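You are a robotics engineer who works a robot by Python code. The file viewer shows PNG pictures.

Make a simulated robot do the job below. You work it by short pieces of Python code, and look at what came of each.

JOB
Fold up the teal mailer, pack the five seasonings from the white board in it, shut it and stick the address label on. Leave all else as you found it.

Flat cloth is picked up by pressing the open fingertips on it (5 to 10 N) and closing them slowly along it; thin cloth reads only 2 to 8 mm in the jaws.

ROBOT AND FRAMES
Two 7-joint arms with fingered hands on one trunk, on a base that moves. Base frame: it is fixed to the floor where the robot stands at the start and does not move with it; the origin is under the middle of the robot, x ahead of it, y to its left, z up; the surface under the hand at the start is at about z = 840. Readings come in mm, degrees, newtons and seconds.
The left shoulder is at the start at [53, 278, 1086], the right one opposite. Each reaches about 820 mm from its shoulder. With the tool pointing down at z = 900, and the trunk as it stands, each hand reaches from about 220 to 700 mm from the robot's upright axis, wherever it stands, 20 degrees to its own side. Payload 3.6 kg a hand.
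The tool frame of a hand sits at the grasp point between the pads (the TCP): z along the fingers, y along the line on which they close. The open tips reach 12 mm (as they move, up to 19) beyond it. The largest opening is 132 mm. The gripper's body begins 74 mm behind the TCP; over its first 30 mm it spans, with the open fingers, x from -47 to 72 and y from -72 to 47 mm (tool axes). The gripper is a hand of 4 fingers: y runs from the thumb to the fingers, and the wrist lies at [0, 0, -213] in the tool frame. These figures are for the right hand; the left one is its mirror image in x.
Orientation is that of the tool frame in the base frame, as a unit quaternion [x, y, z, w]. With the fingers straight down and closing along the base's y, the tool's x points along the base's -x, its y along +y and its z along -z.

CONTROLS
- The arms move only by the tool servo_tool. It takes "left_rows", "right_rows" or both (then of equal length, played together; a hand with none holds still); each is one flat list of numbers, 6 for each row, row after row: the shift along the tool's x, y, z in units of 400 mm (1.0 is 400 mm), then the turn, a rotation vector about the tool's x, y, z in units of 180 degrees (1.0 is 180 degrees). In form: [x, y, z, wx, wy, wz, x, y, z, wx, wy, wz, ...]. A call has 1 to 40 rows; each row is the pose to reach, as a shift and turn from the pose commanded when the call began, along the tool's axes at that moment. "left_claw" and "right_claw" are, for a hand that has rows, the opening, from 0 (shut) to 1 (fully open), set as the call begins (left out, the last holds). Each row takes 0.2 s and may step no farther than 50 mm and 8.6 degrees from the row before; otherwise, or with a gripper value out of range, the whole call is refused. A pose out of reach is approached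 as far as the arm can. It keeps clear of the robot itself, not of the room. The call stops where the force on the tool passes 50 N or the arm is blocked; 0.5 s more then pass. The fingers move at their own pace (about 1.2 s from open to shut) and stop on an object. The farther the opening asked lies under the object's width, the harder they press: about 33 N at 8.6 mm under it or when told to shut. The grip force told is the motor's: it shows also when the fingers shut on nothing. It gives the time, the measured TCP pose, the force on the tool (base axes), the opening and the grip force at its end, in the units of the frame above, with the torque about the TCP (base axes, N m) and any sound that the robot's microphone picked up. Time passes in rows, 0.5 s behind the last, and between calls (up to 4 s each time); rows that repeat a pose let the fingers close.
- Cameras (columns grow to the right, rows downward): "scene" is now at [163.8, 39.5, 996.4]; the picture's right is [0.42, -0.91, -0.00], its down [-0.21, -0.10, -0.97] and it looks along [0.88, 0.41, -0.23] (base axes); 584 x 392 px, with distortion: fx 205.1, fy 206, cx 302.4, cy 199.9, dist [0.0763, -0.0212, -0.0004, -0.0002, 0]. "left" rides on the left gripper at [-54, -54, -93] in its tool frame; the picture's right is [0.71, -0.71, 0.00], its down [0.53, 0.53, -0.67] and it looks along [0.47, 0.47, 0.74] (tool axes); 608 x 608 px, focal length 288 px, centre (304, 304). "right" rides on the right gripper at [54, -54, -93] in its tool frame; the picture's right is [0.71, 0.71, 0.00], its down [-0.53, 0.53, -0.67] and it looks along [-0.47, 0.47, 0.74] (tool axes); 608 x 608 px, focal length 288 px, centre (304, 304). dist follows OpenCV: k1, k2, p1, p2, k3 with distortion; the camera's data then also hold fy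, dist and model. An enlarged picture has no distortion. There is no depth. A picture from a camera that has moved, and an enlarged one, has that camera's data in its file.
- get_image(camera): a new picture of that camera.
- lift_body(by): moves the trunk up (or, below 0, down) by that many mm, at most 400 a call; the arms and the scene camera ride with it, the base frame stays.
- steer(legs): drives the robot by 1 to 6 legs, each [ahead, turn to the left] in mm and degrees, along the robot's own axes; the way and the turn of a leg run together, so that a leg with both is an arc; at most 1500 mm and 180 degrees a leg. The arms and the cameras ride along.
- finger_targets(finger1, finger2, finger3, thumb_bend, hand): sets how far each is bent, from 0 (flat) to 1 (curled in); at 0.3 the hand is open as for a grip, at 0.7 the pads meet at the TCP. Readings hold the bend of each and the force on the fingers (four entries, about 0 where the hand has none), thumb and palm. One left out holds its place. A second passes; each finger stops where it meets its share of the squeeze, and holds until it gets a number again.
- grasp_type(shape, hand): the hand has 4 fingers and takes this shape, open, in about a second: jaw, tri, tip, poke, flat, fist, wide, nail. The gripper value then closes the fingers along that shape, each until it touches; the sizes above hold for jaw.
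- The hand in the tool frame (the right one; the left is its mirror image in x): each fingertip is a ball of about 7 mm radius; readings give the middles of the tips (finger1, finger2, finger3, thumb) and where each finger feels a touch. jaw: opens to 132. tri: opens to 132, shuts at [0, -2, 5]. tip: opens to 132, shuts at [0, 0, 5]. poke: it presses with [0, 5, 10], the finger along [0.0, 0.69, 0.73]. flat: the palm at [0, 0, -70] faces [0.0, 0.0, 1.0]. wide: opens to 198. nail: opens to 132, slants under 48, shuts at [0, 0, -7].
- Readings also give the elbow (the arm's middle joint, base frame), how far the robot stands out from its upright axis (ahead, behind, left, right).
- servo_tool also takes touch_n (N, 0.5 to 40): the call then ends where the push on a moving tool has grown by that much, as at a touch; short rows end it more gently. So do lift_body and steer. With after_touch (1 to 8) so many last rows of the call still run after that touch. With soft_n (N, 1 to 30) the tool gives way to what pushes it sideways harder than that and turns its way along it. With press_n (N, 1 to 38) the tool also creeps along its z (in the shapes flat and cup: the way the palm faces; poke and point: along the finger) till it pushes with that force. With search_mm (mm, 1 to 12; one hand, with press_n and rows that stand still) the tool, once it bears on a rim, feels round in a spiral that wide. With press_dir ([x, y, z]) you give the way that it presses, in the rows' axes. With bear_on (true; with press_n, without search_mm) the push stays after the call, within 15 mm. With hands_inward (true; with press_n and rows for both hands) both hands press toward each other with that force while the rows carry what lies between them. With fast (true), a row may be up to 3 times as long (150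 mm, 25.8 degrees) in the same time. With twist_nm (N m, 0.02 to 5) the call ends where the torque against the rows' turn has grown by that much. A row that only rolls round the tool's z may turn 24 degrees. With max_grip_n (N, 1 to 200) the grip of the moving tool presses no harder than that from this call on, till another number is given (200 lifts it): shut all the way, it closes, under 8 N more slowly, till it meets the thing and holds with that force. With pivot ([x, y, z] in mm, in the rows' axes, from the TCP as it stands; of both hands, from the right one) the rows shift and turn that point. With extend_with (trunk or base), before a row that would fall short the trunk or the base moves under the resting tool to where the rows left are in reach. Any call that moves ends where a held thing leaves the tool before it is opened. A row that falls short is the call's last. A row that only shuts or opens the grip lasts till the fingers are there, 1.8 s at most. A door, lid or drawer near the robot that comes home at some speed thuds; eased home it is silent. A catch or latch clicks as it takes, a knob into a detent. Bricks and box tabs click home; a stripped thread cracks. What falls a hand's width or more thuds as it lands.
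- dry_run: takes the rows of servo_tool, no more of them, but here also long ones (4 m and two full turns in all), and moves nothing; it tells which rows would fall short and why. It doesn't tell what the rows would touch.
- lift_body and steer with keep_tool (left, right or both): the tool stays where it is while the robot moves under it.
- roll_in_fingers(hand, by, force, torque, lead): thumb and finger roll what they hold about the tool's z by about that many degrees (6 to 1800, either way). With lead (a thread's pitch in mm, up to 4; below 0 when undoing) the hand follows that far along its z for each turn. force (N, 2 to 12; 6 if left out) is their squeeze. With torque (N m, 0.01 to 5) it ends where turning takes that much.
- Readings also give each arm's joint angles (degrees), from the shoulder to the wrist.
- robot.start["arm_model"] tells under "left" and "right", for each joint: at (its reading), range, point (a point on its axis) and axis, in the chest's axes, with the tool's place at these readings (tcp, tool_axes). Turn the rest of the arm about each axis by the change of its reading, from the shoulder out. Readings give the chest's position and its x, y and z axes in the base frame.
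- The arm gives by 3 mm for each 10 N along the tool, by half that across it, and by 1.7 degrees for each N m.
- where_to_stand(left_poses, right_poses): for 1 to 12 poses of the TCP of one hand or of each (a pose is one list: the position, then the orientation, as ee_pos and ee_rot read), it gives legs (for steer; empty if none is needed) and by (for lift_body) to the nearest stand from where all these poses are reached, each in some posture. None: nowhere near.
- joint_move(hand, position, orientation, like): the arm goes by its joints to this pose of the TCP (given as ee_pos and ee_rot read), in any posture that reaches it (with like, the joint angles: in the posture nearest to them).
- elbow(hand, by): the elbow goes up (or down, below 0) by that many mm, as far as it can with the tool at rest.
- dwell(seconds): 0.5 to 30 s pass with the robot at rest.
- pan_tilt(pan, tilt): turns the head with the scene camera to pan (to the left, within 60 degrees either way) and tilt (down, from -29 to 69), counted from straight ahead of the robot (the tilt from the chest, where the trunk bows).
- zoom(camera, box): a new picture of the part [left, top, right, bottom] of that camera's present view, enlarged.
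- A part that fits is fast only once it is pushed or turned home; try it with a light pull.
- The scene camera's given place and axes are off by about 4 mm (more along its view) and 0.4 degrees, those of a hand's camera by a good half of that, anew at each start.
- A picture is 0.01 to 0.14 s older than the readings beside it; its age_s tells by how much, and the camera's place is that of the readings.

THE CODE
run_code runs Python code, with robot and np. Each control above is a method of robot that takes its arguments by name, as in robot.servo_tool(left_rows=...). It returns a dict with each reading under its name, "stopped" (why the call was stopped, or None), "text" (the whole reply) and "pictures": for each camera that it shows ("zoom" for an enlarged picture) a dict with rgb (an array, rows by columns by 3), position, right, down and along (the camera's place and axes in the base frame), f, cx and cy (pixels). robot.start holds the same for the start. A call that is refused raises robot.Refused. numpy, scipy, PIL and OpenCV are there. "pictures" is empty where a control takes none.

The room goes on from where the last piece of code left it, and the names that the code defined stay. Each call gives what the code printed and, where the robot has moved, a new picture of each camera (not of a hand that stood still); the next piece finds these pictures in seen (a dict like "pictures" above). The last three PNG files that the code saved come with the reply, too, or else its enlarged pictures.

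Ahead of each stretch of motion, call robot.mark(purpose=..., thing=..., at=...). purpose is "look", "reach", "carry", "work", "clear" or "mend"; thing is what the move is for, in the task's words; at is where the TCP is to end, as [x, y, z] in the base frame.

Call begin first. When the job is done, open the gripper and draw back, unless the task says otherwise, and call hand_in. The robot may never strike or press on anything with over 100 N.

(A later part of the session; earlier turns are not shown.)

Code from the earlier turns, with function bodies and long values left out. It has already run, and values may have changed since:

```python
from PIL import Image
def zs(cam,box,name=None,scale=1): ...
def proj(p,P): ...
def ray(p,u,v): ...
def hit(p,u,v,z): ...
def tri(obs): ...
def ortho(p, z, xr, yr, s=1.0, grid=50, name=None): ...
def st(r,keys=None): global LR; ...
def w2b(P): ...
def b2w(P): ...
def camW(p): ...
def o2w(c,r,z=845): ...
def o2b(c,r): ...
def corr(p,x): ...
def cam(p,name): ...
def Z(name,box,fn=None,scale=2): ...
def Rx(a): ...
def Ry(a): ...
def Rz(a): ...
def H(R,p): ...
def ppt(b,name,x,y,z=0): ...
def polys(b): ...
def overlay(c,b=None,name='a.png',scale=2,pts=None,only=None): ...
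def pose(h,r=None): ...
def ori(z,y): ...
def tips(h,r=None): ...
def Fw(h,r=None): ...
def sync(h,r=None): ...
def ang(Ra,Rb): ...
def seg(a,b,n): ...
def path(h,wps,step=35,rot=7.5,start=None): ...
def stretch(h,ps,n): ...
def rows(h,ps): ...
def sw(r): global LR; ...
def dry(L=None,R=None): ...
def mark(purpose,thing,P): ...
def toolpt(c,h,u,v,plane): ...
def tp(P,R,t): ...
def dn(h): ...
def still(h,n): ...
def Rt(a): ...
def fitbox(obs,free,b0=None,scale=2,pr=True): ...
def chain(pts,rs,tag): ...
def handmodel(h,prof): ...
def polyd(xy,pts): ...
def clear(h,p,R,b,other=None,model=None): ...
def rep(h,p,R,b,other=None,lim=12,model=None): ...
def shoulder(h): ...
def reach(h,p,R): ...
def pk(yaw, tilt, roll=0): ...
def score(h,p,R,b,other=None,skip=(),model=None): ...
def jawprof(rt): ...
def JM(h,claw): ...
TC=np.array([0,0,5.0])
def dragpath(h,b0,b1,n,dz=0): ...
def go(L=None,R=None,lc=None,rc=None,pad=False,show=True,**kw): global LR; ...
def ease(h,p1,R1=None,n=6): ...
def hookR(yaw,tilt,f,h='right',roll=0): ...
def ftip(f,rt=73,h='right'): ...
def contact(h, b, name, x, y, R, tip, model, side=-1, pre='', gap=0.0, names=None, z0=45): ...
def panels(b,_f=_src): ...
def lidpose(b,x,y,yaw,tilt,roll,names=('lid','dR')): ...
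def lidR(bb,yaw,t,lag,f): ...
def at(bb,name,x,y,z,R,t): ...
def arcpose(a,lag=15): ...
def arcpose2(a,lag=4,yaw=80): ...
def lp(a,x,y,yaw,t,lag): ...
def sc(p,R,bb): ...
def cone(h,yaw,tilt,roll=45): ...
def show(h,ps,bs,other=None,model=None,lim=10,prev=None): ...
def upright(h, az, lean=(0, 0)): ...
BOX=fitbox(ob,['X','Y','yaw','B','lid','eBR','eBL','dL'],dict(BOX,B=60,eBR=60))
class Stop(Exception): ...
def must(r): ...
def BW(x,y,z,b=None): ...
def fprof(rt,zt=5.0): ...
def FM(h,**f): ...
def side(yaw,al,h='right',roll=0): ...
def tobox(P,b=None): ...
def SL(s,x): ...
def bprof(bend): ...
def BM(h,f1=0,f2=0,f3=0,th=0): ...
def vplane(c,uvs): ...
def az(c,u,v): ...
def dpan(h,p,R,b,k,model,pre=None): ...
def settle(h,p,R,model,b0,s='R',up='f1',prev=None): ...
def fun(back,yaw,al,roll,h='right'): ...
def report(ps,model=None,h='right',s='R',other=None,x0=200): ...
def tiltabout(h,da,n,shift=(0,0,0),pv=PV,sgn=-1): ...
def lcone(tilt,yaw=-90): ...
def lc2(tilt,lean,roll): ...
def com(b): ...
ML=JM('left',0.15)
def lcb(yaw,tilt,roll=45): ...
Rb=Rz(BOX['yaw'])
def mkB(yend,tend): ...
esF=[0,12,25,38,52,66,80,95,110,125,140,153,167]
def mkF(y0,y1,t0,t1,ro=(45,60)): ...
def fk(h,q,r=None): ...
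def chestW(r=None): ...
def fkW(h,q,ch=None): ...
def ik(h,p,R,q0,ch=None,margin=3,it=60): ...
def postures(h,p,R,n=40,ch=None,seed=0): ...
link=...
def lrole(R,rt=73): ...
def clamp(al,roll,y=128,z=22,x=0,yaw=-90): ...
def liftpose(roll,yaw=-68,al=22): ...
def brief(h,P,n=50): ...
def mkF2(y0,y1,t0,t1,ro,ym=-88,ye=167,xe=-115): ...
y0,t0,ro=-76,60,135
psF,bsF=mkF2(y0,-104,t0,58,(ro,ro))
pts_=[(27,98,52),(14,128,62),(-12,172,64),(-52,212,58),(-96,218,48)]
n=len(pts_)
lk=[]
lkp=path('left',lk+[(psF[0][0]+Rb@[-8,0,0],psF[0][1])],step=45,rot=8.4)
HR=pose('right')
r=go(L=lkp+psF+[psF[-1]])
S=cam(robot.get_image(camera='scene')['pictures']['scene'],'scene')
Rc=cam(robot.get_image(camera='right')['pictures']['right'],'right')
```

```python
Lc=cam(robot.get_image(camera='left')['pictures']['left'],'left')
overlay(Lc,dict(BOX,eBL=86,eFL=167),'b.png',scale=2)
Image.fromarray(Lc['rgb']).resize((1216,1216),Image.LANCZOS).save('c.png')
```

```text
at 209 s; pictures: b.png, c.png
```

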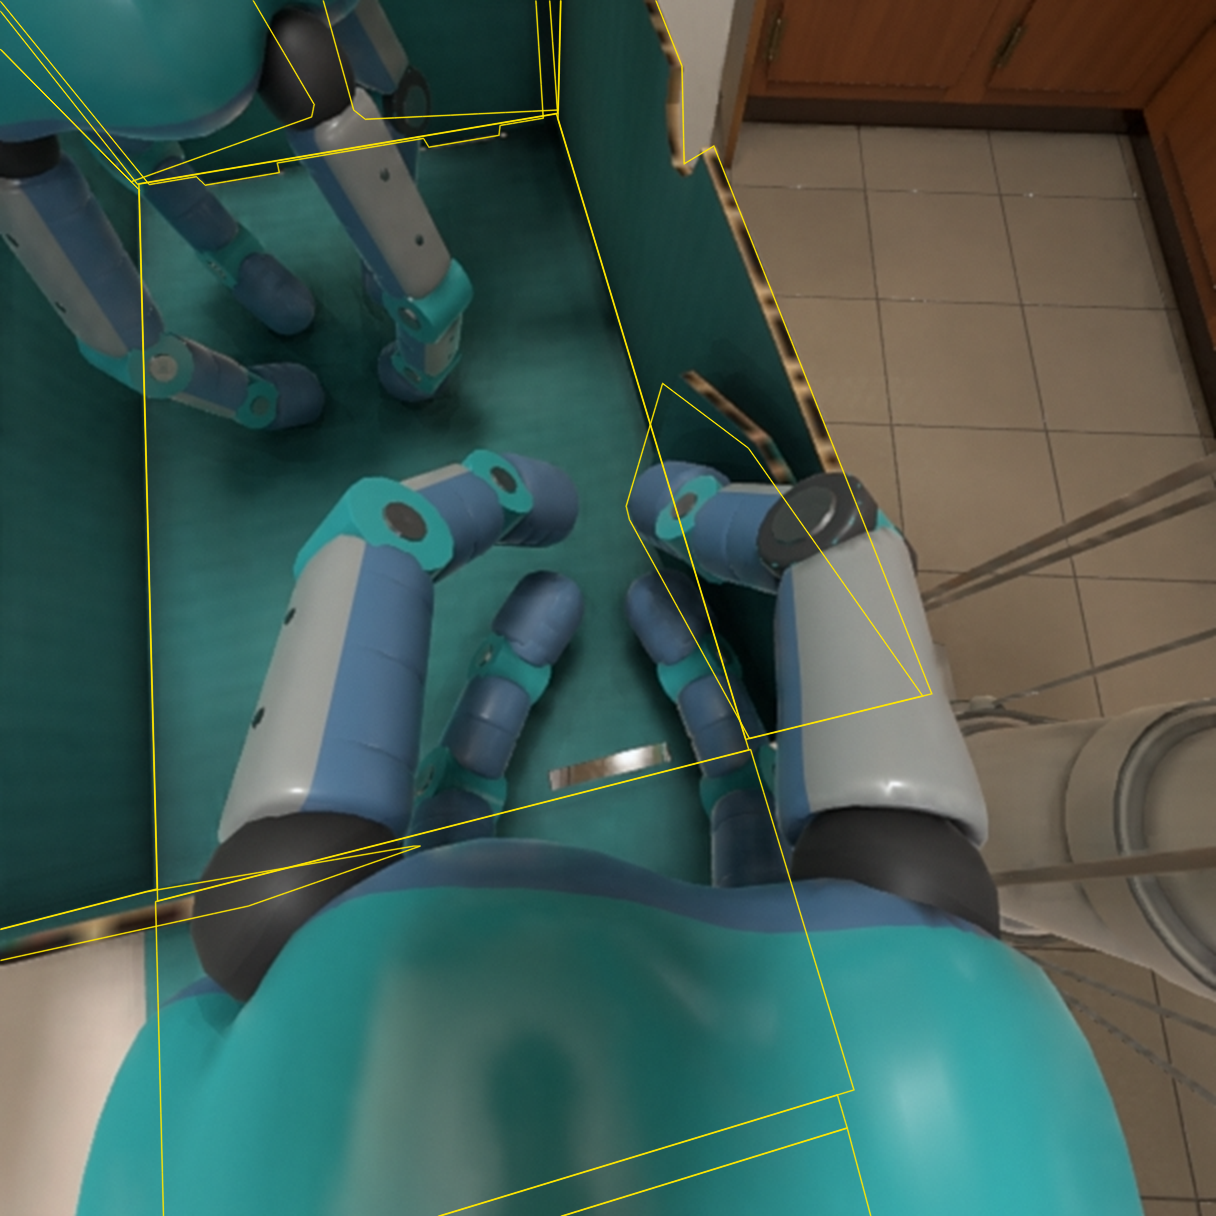

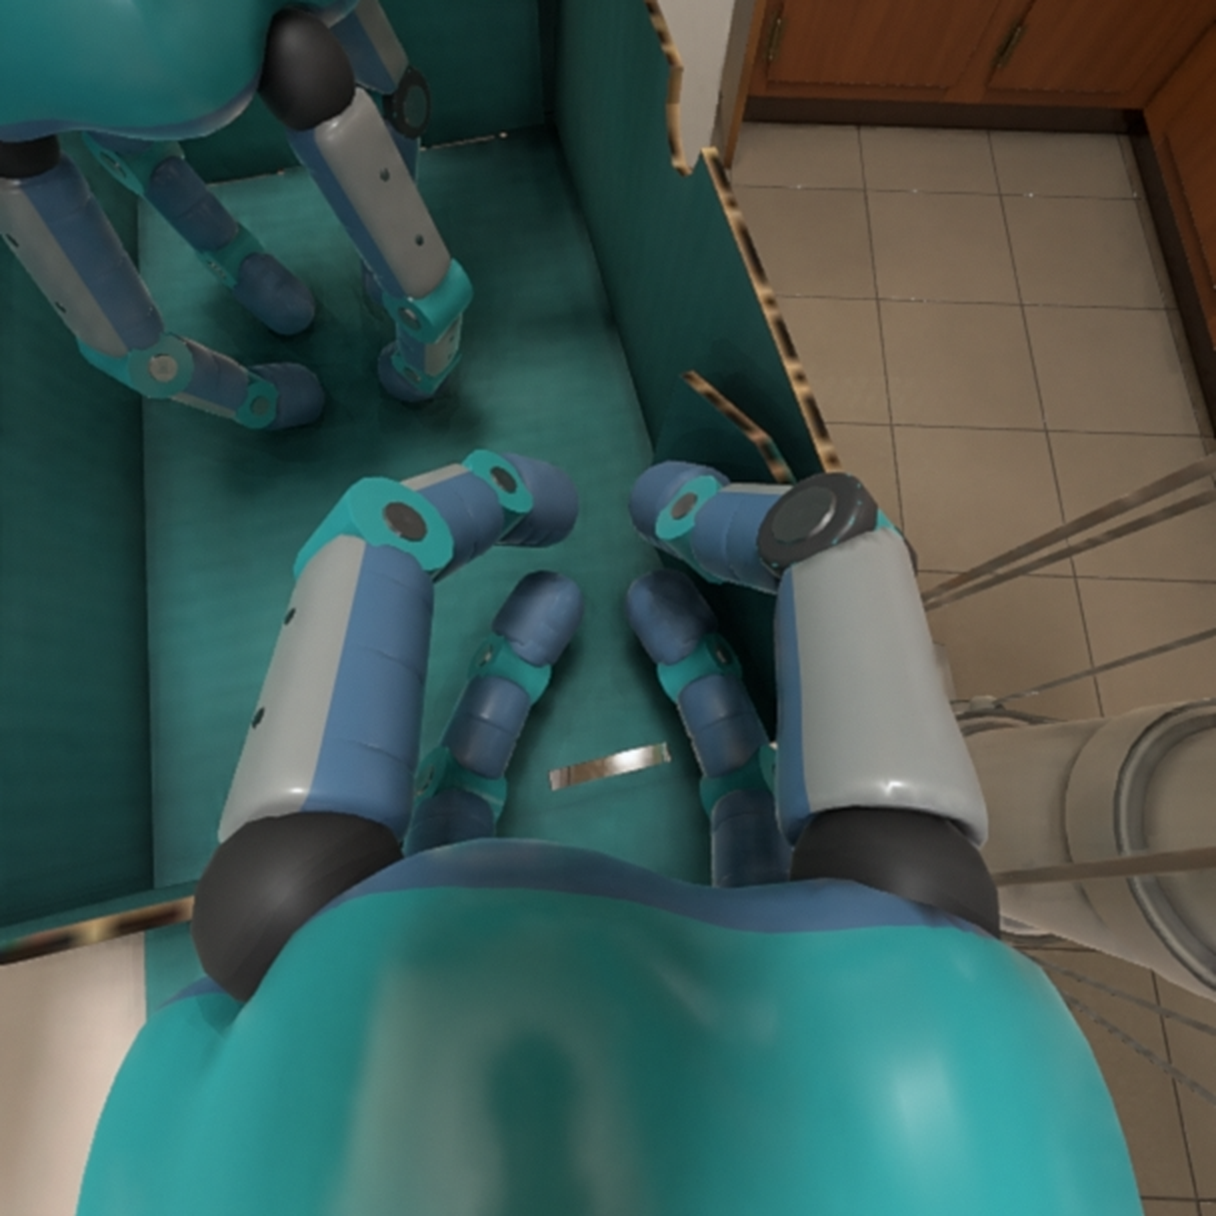

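```python
MO_L=JM('left',1.0)
def ubpose(x,y,z,al,yaw=-90,roll=135):
    R=lcb(yaw,90-al,roll);ro,T=lrole(R);return tp(BW(x,y,z),R,T[ro['ub']]),R
def tippose(x,y,z,yaw,tilt,roll=135):
    R=lcb(yaw,tilt,roll);return tp(BW(x,y,z),R,TC),R
print(lrole(lcb(-90,84,135))[0])
wd=[tippose(-37,86,46,-102,58),tippose(-28,114,54,-99,60),tippose(-30,155,64,-96,63),tippose(-42,200,72,-93,67)]
wdp=path('left',wd,step=48,rot=8.4)
show('left',wdp,[dict(BOX,eBL=86,eFL=e) for e in [140,105,88,86,86,86]],pose('right'),ML,lim=14)
def sidefit(p,R,model,b):
    # smallest lift angle of the flat side panel that clears the hand
    for s in np.arange(0,90.1,1.0):
        bb=dict(b,sL=s)
        if min(dpan('left',p,R,bb,k,model) for k in('sL','tL','iL'))>-0.3 and all((np.linalg.inv(panels(bb)['sL'][0])@np.r_[p+R@t,1])[2]<0 for t in lrole(R)[1].values()): return bb
    return dict(b,sL=90)
B1_=dict(BOX,eBL=86,eFL=86)
around=[ubpose(-5,250,112,19),ubpose(-22,285,85,15),ubpose(-33,302,45,11),ubpose(-35,300,5,8),ubpose(-35,288,-16,6),ubpose(-35,256,-15,6)]
lift=[ubpose(-35,252,12,6),ubpose(-35,243,48,6),ubpose(-35,225,84,6),ubpose(-33,200,112,6),ubpose(-15,182,127,6),ubpose(18,163,131,6),ubpose(46,143,129,6),ubpose(52,127,127,6),clamp(6,135)]
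print('around');show('left',around,[B1_]*9,pose('right'),MO_L,lim=25,prev=wdp[-1])
print('lift');bsl=[sidefit(p,R,MO_L,B1_) for p,R in lift];print([b['sL'] for b in bsl])
show('left',lift,bsl,pose('right'),MO_L,lim=25,prev=around[-1])
tl_=[clamp(a,135) for a in (13,20,27,34,41,48,55)]
dry(L=wdp+around+lift+tl_)
```

```text
{'uf': 'th', 'ub': 'f1', 'lf': 'f3', 'lb': 'f2'}
[-190.  -66.  890.] 18 2 433 eFL/thd:-6.5 eFL/f3d:1.9 eBL/f2p:2.0 eBL/f2m:2.7 eFL/thm:4.4 eFL/f1d:8.1 eFL/thp:8.5
[-188.  -36.  898.] 30 4 415 eFL/thd:-4.3 eFL/f1d:-1.8 eFL/f3d:7.0 eFL/f2d:9.5 eFL/thm:10.5 eFL/f1m:13.4
[-199.    3.  908.] 42 4 388 
[-221.   44.  915.] 47 5 363 
around
[-251.  106.  906.] 69 5 355 iL/f2d:6.6 table/f2d:18.4 iL/f2m:20.9 table/f2m:24.7
[-275.  133.  878.] 46 4 383 
[-288.  144.  837.] 45 4 430 
[-289.  139.  796.] 41 3 477 iL/f1d:11.5
[-286.  126.  775.] 25 2 504 iL/f1d:8.6 iL/f1m:19.2
[-279.   95.  776.] 32 0 503 iL/f1m:3.3 iL/f1d:4.3 iL/f1p:15.6
lift
[np.float64(9.0), np.float64(25.0), np.float64(43.0), np.float64(58.0), np.float64(68.0), np.float64(76.0), np.float64(84.0), 90, 90]
[-278.   91.  803.] 27 0 478 iL/f1m:0.0 iL/f1d:0.1 iL/f1p:12.9
[-276.   82.  839.] 37 0 444 iL/f1d:-0.0 iL/f1m:4.8 iL/f1p:20.4
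[-272.   64.  875.] 40 0 413 iL/f1d:1.9 iL/f1m:11.7
[-264.   40.  903.] 38 0 392 iL/f1d:0.3 iL/f1m:13.5 table/f2d:22.4
[-243.   27.  918.] 30 0 391 iL/f1d:1.8 iL/f1m:16.7 table/f2d:19.1 table/f2m:21.3
[-206.   16.  922.] 38 0 408 iL/f1d:1.9 iL/thd:9.9 iL/f1m:17.8 iL/thm:21.7 table/f2d:22.5 table/f2m:23.4
[-175.    3.  920.] 34 0 431 iL/f1d:1.3 iL/thd:1.3 iL/f1m:17.9 iL/thm:17.9 table/f2d:20.5 table/f2m:21.4 sL/f2d:22.8
[-165.  -12.  918.] 17 0 441 iL/f1d:-1.1 iL/thd:-1.1 sL/f2d:9.7 sL/f3d:9.7 eBL/f2d:10.5 eFL/f3d:10.5 iL/f1m:15.8
[-163.  -21.  915.] 10 0 446 iL/f1d:-6.7 iL/thd:-6.7 sL/f2d:-0.1 sL/f3d:-0.1 eBL/f2d:0.8 eFL/f3d:0.8 iL/f1m:6.0
every row is in reach
left fingertips at the last pose, as now bent (base frame): [[463.0, -152.0, 895.0], [452.0, -135.0, 882.0], [432.0, -149.0, 881.0], [443.0, -165.0, 895.0]]
at 209 s; pictures: scene
```

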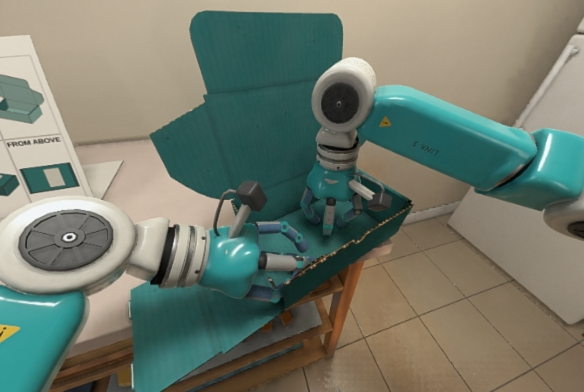

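```python
around=[ubpose(-5,262,118,19),ubpose(-22,290,88,15),ubpose(-33,303,46,11),ubpose(-35,301,5,8),ubpose(-35,289,-17,6),ubpose(-35,257,-16,6)]
mark('clear','teal mailer: front-left ear',wdp[-1][0])
must(go(L=wdp,lc=0.18,show=False))
mark('reach','teal mailer: left side panel',around[-1][0])
r=go(L=path('left',around,step=46,rot=8.4),lc=1.0)
print(tobox(tips('left')).round(0))
B1_=dict(BOX,eBL=86,eFL=86)
S=cam(robot.get_image(camera='scene')['pictures']['scene'],'scene')
overlay(S,B1_,'a.png',scale=2.4)
Lc=cam(robot.get_image(camera='left')['pictures']['left'],'left')
overlay(Lc,B1_,'b.png',scale=2)
```

```text
t=213.1 stopped=None chestz=1254.1
 l: p[-278.1   98.3  773.9] z[ 0.23 -0.97 -0.11] y[ 0.67  0.24 -0.71] F[-0.7 -0.5  1. ] w131.3 ff[0.0, 0.0, 0.0, 0.1, 0.0, 0.0] q[ -17    2   -4   81  -89   78 -160]
 r: p[-118.5 -171.7  854.9] z[ 0.01  0.   -1.  ] y[0.53 0.85 0.  ] F[-2.4 -0.9 28.6] w32.0 ff[16.0, 0.1, 12.2, 0.1, 0.9, 0.0] q[  26   25  -35  104 -143  107  172]
 >> right_still pressing with: 28
 >> right_touch: [[22.0, -0.9, 12.6], -, [-22.5, 0.0, 13.5], [1.2, -24.6, 12.6]]
 >> left joints allow a turn about the tool's z of: [10.0, -330.0]
[[ -33.  259.  -16.]
 [ -34.  271. -119.]
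 [-137.  270. -119.]
 [-136.  259.  -17.]]
at 213 s; pictures: scene, left, a.png, b.png
```

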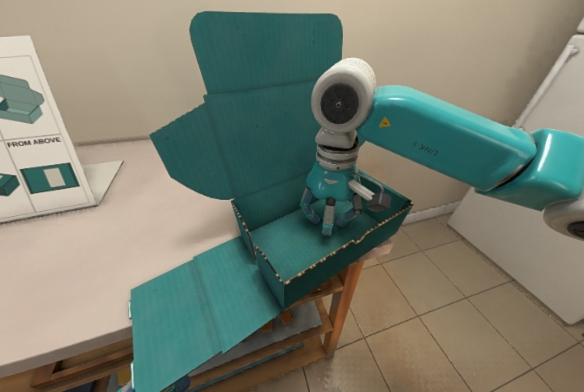

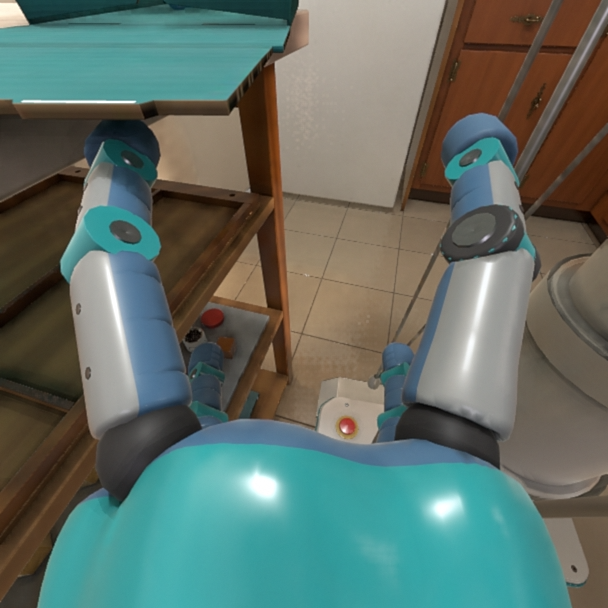

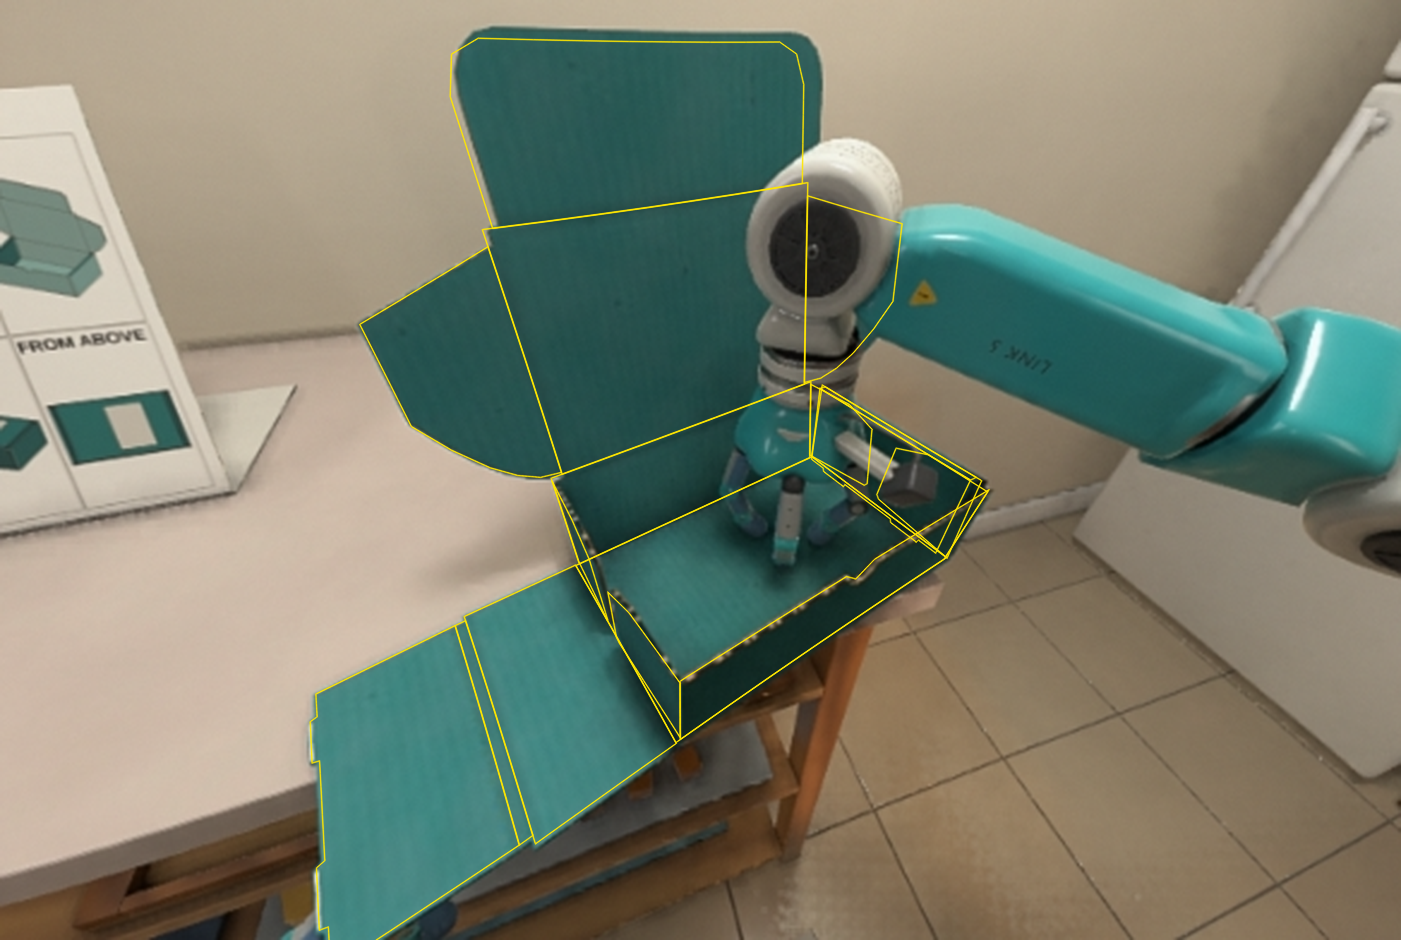

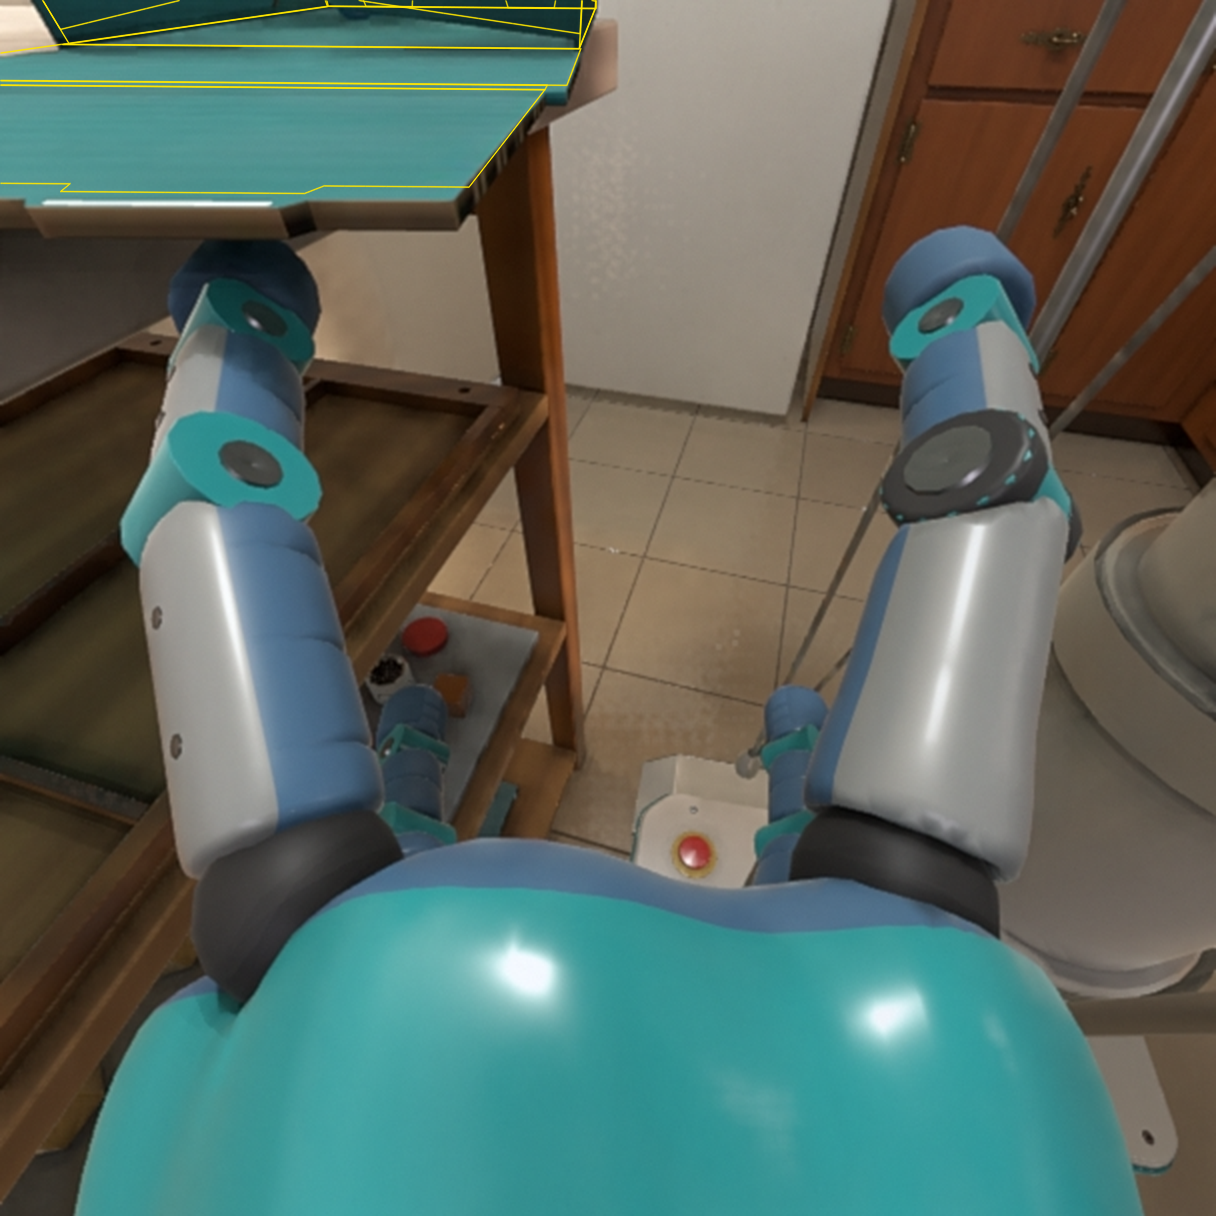

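```python
lift=[ubpose(-35,252,12,6),ubpose(-35,243,48,6),ubpose(-35,225,84,6),ubpose(-33,202,114,6),ubpose(-15,183,128,6),ubpose(18,164,132,6),ubpose(44,145,130,6),ubpose(52,130,127,6),clamp(6,135,y=132),clamp(8,135,y=128.5)]
mark('work','teal mailer: raise the left side wall',lift[-1][0])
r=go(L=path('left',lift,step=40,rot=8.4)+[lift[-1]])
print(tobox(tips('left')).round(0))
B1_=dict(BOX,eBL=90,eFL=90,sL=90,tL=15)
S=cam(robot.get_image(camera='scene')['pictures']['scene'],'scene')
overlay(S,B1_,'a.png',scale=2.4)
Rc=cam(robot.get_image(camera='right')['pictures']['right'],'right')
overlay(Rc,B1_,'b.png',scale=1.6)
```

```text
t=216.0 stopped=None chestz=1253.8
 l: p[-163.1  -22.8  917.2] z[ 0.22 -0.97 -0.14] y[ 0.67  0.25 -0.7 ] F[-2.6  4.9  0.8] w132.1 ff[1.0, 1.7, 0.6, 0.0, 1.0, 0.0] q[  -3   -8  -14   98 -109   69 -126]
 r: p[-118.9 -171.3  855. ] z[-0. -0. -1.] y[ 0.52  0.85 -0.  ] F[-2.5 -1.2 30. ] w29.8 ff[7.8, 2.6, 3.2, 0.1, 16.3, 0.0] q[  26   25  -35  104 -143  107  172]
 >> left_touch: [[-72.8, 1.2, 10.6], [0.1, 73.1, 10.6], [73.0, -0.8, 11.2], [1.2, -71.9, 10.6]]
 >> right_still pressing with: 28
 >> right_touch: [[21.6, 0.9, 13.2], [0.0, 21.4, 12.8], [-21.5, 0.3, 13.1], [-0.5, -24.1, 12.1]]
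 >> left joints allow a turn about the tool's z of: [50.0, -10.0]
[[ 52. 113. 127.]
 [ 52. 128.  24.]
 [-52. 128.  24.]
 [-52. 113. 125.]]
at 216 s; pictures: scene, left, a.png, b.png
```

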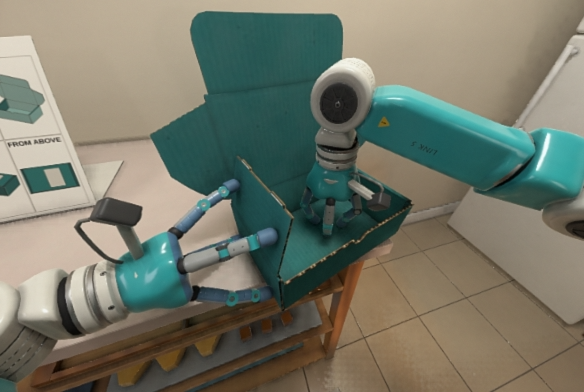

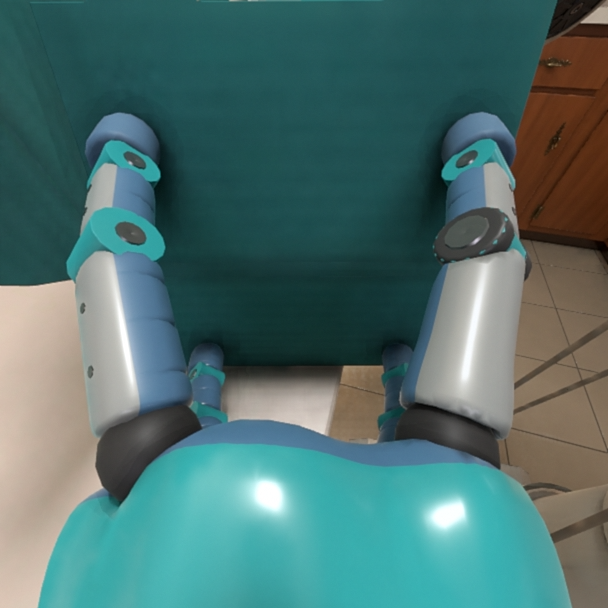

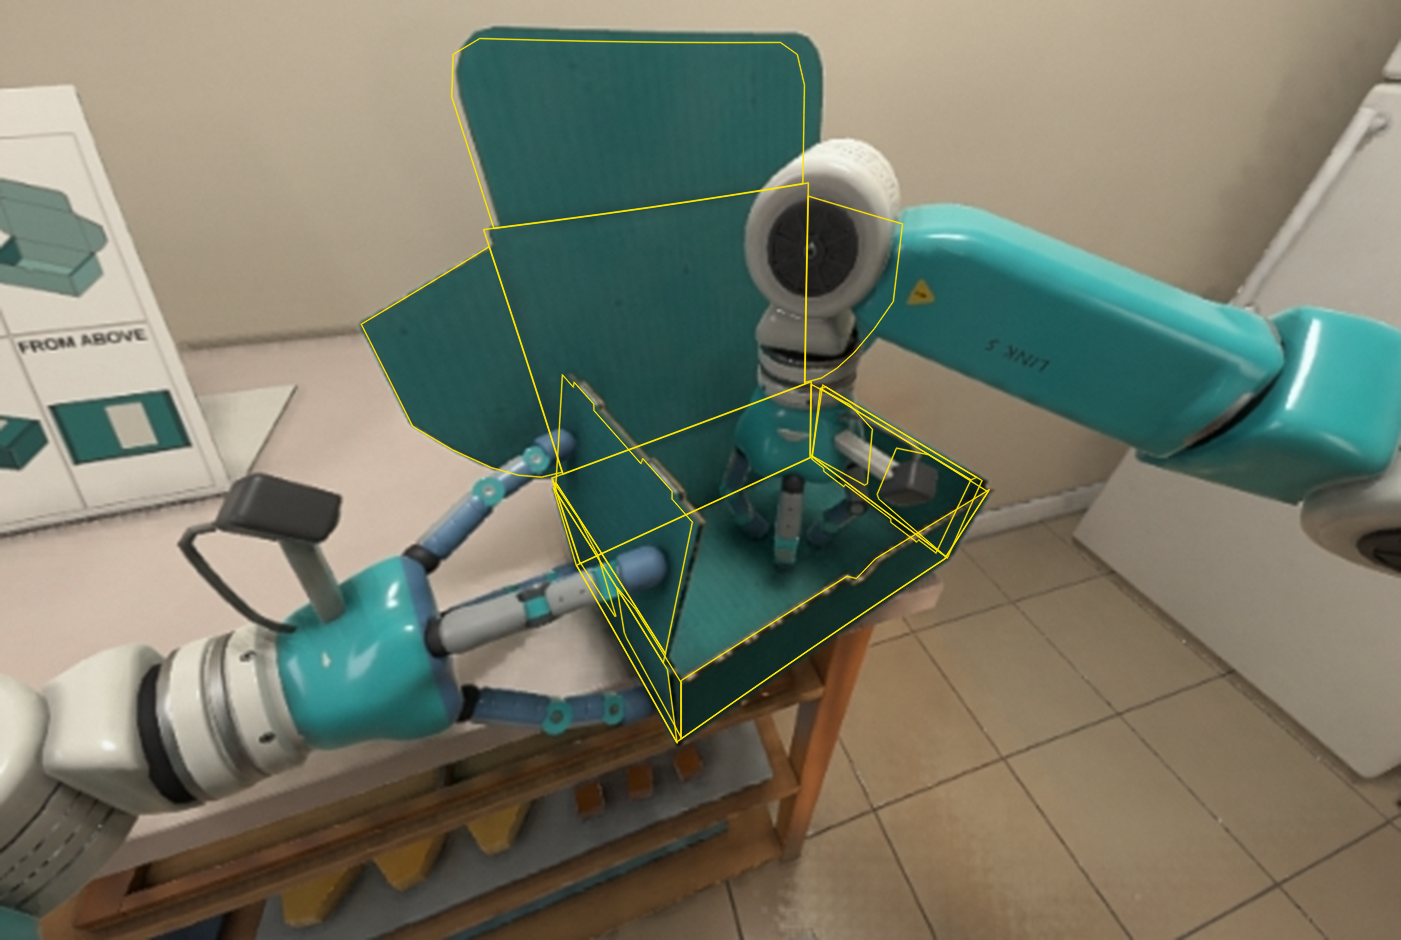

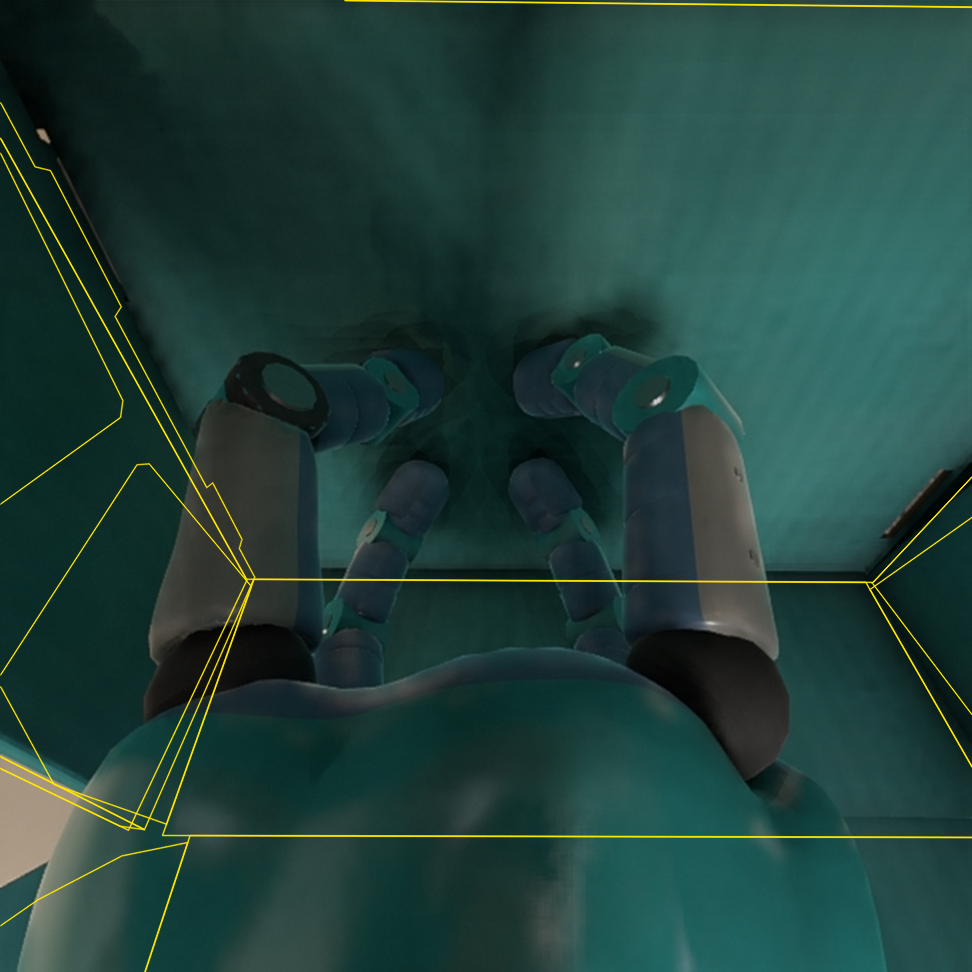

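```python
def rcb(yaw,tilt,roll): return cone('right',yaw+BOX['yaw'],tilt,roll)
pR,RR=pose('right')
for ro in(45,135,-45,-135):
    R=rcb(90,0,ro);print(ro,round(ang(R,RR)),'cam dir',(Rb.T@R@np.array([1,-1,0])/1.414).round(2))
MR=JM('right',0.2)
def thb(th):
    t=min(th*0.85,84) if th<150 else np.interp(th,[150,180],[84,88]);return dict(BOX,eBL=90,eFL=90,sL=90,tL=t,iL=th-t)
def rollposes(ro0,ro1,b0,b1,ths=(85,97,110,123,136,148,158,164),d=(262,262)):
    o=[];bs=[]
    for th in ths:
        t=(th-85)/80;R=rcb(90,b0+(b1-b0)*t,ro0+(ro1-ro0)*t);bb=thb(th)
        o.append((contact('right',bb,'iL',0,d[0]+(d[1]-d[0])*t,R,TC,MR),R));bs.append(bb)
    return o,bs
for ro0,ro1 in[(135,135),(-45,-45),(45,45),(-135,-135)]:
    o,bs=rollposes(ro0,ro1,22,38)
    print('== roll',ro0)
    for (p,R),bb,al in zip(o,bs,[48,42,34,26,20,15,15,15]):
        print(tobox(p+R@TC).round(0),rep('right',p,R,bb,clamp(al,135),model=MR,lim=12))
    brief('right',o[0]);print();brief('right',o[-1])
```

```text
45 0 cam dir [-1.  0.  0.]
135 90 cam dir [-0.  1.  0.]
-45 90 cam dir [ 0. -1.  0.]
-135 180 cam dir [ 1. -0.  0.]
== roll 135
[  0.  56. 100.] iL/f2d:-0.3 iL/f3d:-0.3 hand/cam:0.0 hand/f1d:11.3 hand/thd:11.3
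[-0. 53. 84.] hand/cam:-1.0 iL/f2d:-0.1 iL/f3d:-0.1 iL/f1d:8.5 iL/thd:8.5
[ 0. 54. 68.] iL/f2d:-0.0 iL/f3d:-0.0 iL/f1d:3.4 iL/thd:3.4 hand/f1d:11.0 hand/thd:11.0
[ 0. 59. 54.] iL/f1d:-0.1 iL/thd:-0.1 iL/f2d:1.5 iL/f3d:1.5
[ 0. 64. 45.] iL/f1d:-0.2 iL/thd:-0.2 iL/f2d:6.6 iL/f3d:6.6
[ 0. 70. 36.] iL/f1d:-0.5 iL/thd:-0.5 iL/f2d:10.9 iL/f3d:10.9
[ 0. 76. 30.] iL/f1d:-0.2 iL/thd:-0.2
[-0. 80. 27.] iL/f1d:-0.2 iL/thd:-0.2 base/f2d:9.0 base/f3d:9.0 table/f2d:12.0 table/f3d:12.0
     30 [61, 50, -73, 114, -98, 64, -73] [-215.0, -443.0, 1185.0]
     30 [78, 52, -94, 114, 90, -47, 109] [-192.0, -427.0, 1260.0]
     30 [59, 49, -70, 114, 81, -65, 107] [-218.0, -444.0, 1177.0]
     30 [93, 49, -112, 114, 98, -33, 107] [-180.0, -396.0, 1318.0]
     30 [42, 40, -49, 114, 72, -84, 102] [-253.0, -427.0, 1093.0]
     26 [39, 37, -44, 113, 69, -89, 100] [-262.0, -418.0, 1074.0]
     16 [33, 29, -35, 113, -117, 99, -84] [-284.0, -390.0, 1036.0]
     10 [112, 36, -137, 113, 142, -11, 74] [-176.0, -310.0, 1392.0]
     9 [112, 35, -138, 113, -33, 11, -110] [-177.0, -306.0, 1394.0]
     9 [29, 23, -29, 113, 57, -106, 92] [-300.0, -365.0, 1013.0]

     42 [35, 40, -54, 102, 79, -62, 85] [-286.0, -435.0, 1063.0]
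     41 [44, 45, -67, 103, -95, 52, -93] [-258.0, -445.0, 1104.0]
     41 [66, 48, -97, 103, 103, -29, 84] [-203.0, -429.0, 1194.0]
     41 [46, 46, -70, 103, 87, -49, 87] [-252.0, -446.0, 1114.0]
     34 [22, 27, -34, 102, 67, -81, 79] [-335.0, -390.0, 1001.0]
     27 [19, 20, -27, 102, -119, 88, -105] [-352.0, -364.0, 983.0]
     11 [93, 34, -136, 102, -145, -13, -8] [-158.0, -331.0, 1294.0]
== roll -45
[  0.  56. 100.] iL/f1d:-0.3 iL/thd:-0.3 hand/f2d:11.3 hand/f3d:11.3
[-0. 53. 84.] iL/f1d:-0.1 iL/thd:-0.1 iL/f2d:8.5 iL/f3d:8.5
[ 0. 54. 68.] iL/f1d:-0.0 iL/thd:-0.0 iL/f2d:3.4 iL/f3d:3.4 hand/f2d:11.0 hand/f3d:11.0
[ 0. 59. 54.] iL/f2d:-0.1 iL/f3d:-0.1 iL/f1d:1.5 iL/thd:1.5
[ 0. 64. 45.] iL/f2d:-0.2 iL/f3d:-0.2 iL/f1d:6.6 iL/thd:6.6
[ 0. 70. 36.] iL/f2d:-0.5 iL/f3d:-0.5 iL/f1d:10.9 iL/thd:10.9
[ 0. 76. 30.] iL/f2d:-0.2 iL/f3d:-0.2
[-0. 80. 27.] iL/f2d:-0.2 iL/f3d:-0.2 base/f1d:9.0 base/thd:9.0 table/f1d:12.0 table/thd:12.0
     30 [49, 45, -58, 114, -104, 76, 104] [-237.0, -438.0, 1128.0]
     30 [46, 43, -54, 114, 74, -80, -76] [-244.0, -434.0, 1113.0]
     30 [55, 48, -65, 114, -101, 70, 106] [-226.0, -443.0, 1156.0]
     30 [55, 48, -66, 114, 80, -69, -74] [-224.0, -443.0, 1161.0]
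     30 [83, 51, -100, 114, -88, 42, 108] [-188.0, -419.0, 1279.0]
     30 [93, 49, -113, 114, -81, 32, 107] [-180.0, -394.0, 1320.0]
     27 [40, 38, -45, 113, -110, 88, 101] [-260.0, -420.0, 1078.0]
     26 [39, 37, -44, 113, 69, -89, -80] [-263.0, -417.0, 1073.0]
     9 [29, 22, -28, 113, 57, -106, -88] [-300.0, -363.0, 1012.0]
     8 [113, 35, -139, 113, -30, 10, 68] [-177.0, -304.0, 1395.0]

     42 [34, 39, -53, 102, -102, 63, 85] [-288.0, -434.0, 1060.0]
     42 [33, 39, -52, 102, 78, -64, -96] [-291.0, -432.0, 1057.0]
     41 [55, 48, -82, 103, -87, 40, 87] [-228.0, -443.0, 1151.0]
     37 [24, 29, -37, 102, 69, -78, -100] [-327.0, -401.0, 1011.0]
     37 [76, 46, -110, 103, -63, 20, 76] [-185.0, -407.0, 1230.0]
     26 [18, 20, -27, 102, -119, 89, 75] [-353.0, -362.0, 981.0]
== roll 45
[  0.  56. 100.] iL/f3d:-0.3 iL/thd:-0.3 hand/f1d:11.3 hand/f2d:11.3
[-0. 53. 84.] iL/f3d:-0.1 iL/thd:-0.1 iL/f1d:8.5 iL/f2d:8.5
[ 0. 54. 68.] iL/f3d:-0.0 iL/thd:-0.0 iL/f1d:3.4 iL/f2d:3.4 hand/f1d:11.0 hand/f2d:11.0
[ 0. 59. 54.] iL/f1d:-0.1 iL/f2d:-0.1 iL/f3d:1.5 iL/thd:1.5
[ 0. 64. 45.] iL/f1d:-0.2 iL/f2d:-0.2 iL/f3d:6.6 iL/thd:6.6
[ 0. 70. 36.] iL/f1d:-0.5 iL/f2d:-0.5 iL/f3d:10.9 iL/thd:10.9
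[ 0. 76. 30.] iL/f1d:-0.2 iL/f2d:-0.2
[-0. 80. 27.] iL/f1d:-0.2 iL/f2d:-0.2 base/f3d:9.0 base/thd:9.0 table/f3d:12.0 table/thd:12.0
     30 [89, 50, -108, 114, 96, -36, 18] [-183.0, -405.0, 1304.0]
     30 [49, 45, -58, 114, 76, -76, 15] [-237.0, -439.0, 1129.0]
     30 [69, 52, -83, 114, 86, -56, 18] [-203.0, -439.0, 1222.0]
     28 [40, 38, -46, 113, 71, -87, 11] [-258.0, -422.0, 1082.0]
     8 [56, 48, -67, 114, -100, 68, -164] [-223.0, -443.0, 1164.0]

     41 [69, 48, -100, 103, 106, -27, -7] [-198.0, -424.0, 1203.0]
     41 [40, 43, -62, 103, 83, -56, -4] [-269.0, -443.0, 1088.0]
     40 [26, 31, -40, 102, 71, -75, -9] [-320.0, -408.0, 1019.0]
     31 [20, 24, -31, 102, 64, -84, -13] [-343.0, -379.0, 992.0]
     21 [87, 40, -126, 102, -15, 11, 126] [-166.0, -366.0, 1272.0]
     12 [93, 35, -134, 102, -152, -12, -92] [-159.0, -337.0, 1291.0]
     12 [13, 4, -12, 101, -133, 103, 154] [-384.0, -290.0, 958.0]
== roll -135
[  0.  56. 100.] iL/f1d:-0.3 iL/f2d:-0.3 lid/cam:0.1 hand/f3d:11.3 hand/thd:11.3
[-0. 53. 84.] lid/cam:-2.3 iL/f1d:-0.1 iL/f2d:-0.1 iL/f3d:8.5 iL/thd:8.5
[ 0. 54. 68.] lid/cam:-5.0 iL/f1d:-0.0 iL/f2d:-0.0 iL/f3d:3.4 iL/thd:3.4 hand/f3d:11.0 hand/thd:11.0
[ 0. 59. 54.] lid/cam:-7.3 iL/f3d:-0.1 iL/thd:-0.1 iL/f1d:1.5 iL/f2d:1.5
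[ 0. 64. 45.] lid/cam:-9.1 iL/f3d:-0.2 iL/thd:-0.2 iL/f1d:6.6 iL/f2d:6.6
[ 0. 70. 36.] lid/cam:-10.7 iL/f3d:-0.5 iL/thd:-0.5 iL/f1d:10.9 iL/f2d:10.9
[ 0. 76. 30.] lid/cam:-11.9 iL/f3d:-0.2 iL/thd:-0.2
[-0. 80. 27.] lid/cam:-12.6 iL/f3d:-0.2 iL/thd:-0.2 base/f1d:9.0 base/f2d:9.0 table/f1d:12.0 table/f2d:12.0
     30 [81, 52, -98, 114, -89, 44, 18] [-189.0, -422.0, 1273.0]
     30 [57, 49, -68, 114, -99, 67, 17] [-221.0, -444.0, 1170.0]
     30 [45, 42, -52, 114, -106, 81, 13] [-246.0, -433.0, 1108.0]
     22 [36, 34, -41, 113, -113, 93, 9] [-270.0, -409.0, 1059.0]
     15 [108, 39, -132, 114, -56, 15, 1] [-175.0, -332.0, 1379.0]
     10 [65, 51, -78, 114, 84, -60, -162] [-209.0, -442.0, 1203.0]

     42 [34, 40, -53, 102, -102, 63, -5] [-288.0, -434.0, 1060.0]
     41 [60, 48, -89, 103, -83, 35, -4] [-217.0, -438.0, 1170.0]
     41 [43, 45, -67, 103, -95, 52, -3] [-258.0, -445.0, 1103.0]
     37 [75, 46, -110, 103, -64, 20, -14] [-185.0, -408.0, 1228.0]
     35 [23, 27, -35, 102, -113, 80, -11] [-333.0, -393.0, 1003.0]
     13 [15, 11, -18, 101, 53, -98, 159] [-373.0, -320.0, 964.0]
     12 [93, 35, -135, 102, -150, -12, 85] [-159.0, -335.0, 1292.0]
     10 [13, 2, -10, 101, -136, 105, -28] [-388.0, -276.0, 957.0]
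     8 [77, 45, -112, 103, 120, -19, 164] [-183.0, -404.0, 1234.0]
at 216 s; pictures: none, as the robot has not moved
```

```python
tl_=[clamp(a,135,y=128.3) for a in (14,21,28,35,42,48,50)]
mark('work','teal mailer: roll the left inner wall over the ears',tl_[-1][0])
r=go(L=tl_+[tl_[-1]])
print(tobox(tips('left')).round(0))
B1_=thb(88)
S=cam(robot.get_image(camera='scene')['pictures']['scene'],'scene')
overlay(S,B1_,'a.png',scale=2.4)
z1=Z('scene',[205,150,345,320],'b.png',scale=2)
```

```text
t=218.1 stopped=None chestz=1253.6
 l: p[-155.6  -56.4  901.2] z[ 0.15 -0.62 -0.77] y[ 0.57  0.69 -0.45] F[-0.4  3.2  2.2] w132.1 ff[0.7, 1.6, 1.1, 0.0, 0.7, 0.0] q[  16   -4  -34  102 -151   84  -79]
 r: p[-118.8 -171.4  854.6] z[ 0.01  0.   -1.  ] y[0.52 0.85 0.01] F[-3.7 -1.4 28.3] w33.0 ff[6.7, 8.9, 10.7, 0.0, 2.1, 0.0] q[  26   25  -35  104 -143  107  172]
 >> left_touch: [[-70.5, 2.7, 9.9], [-3.4, 71.3, 9.2], [70.2, -3.0, 8.2], [2.7, -70.0, 9.6]]
 >> right_still pressing with: 28
 >> right_touch: [[20.0, -1.8, 12.2], [0.7, 21.7, 12.7], [-22.3, -1.9, 13.5], [1.7, -24.3, 12.6]]
 >> left joints allow a turn about the tool's z of: [210.0, -10.0]
[[ 50.  48.  88.]
 [ 52. 127.  24.]
 [-52. 128.  22.]
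 [-52.  49.  88.]]
at 218 s; pictures: scene, left, a.png, b.png
```

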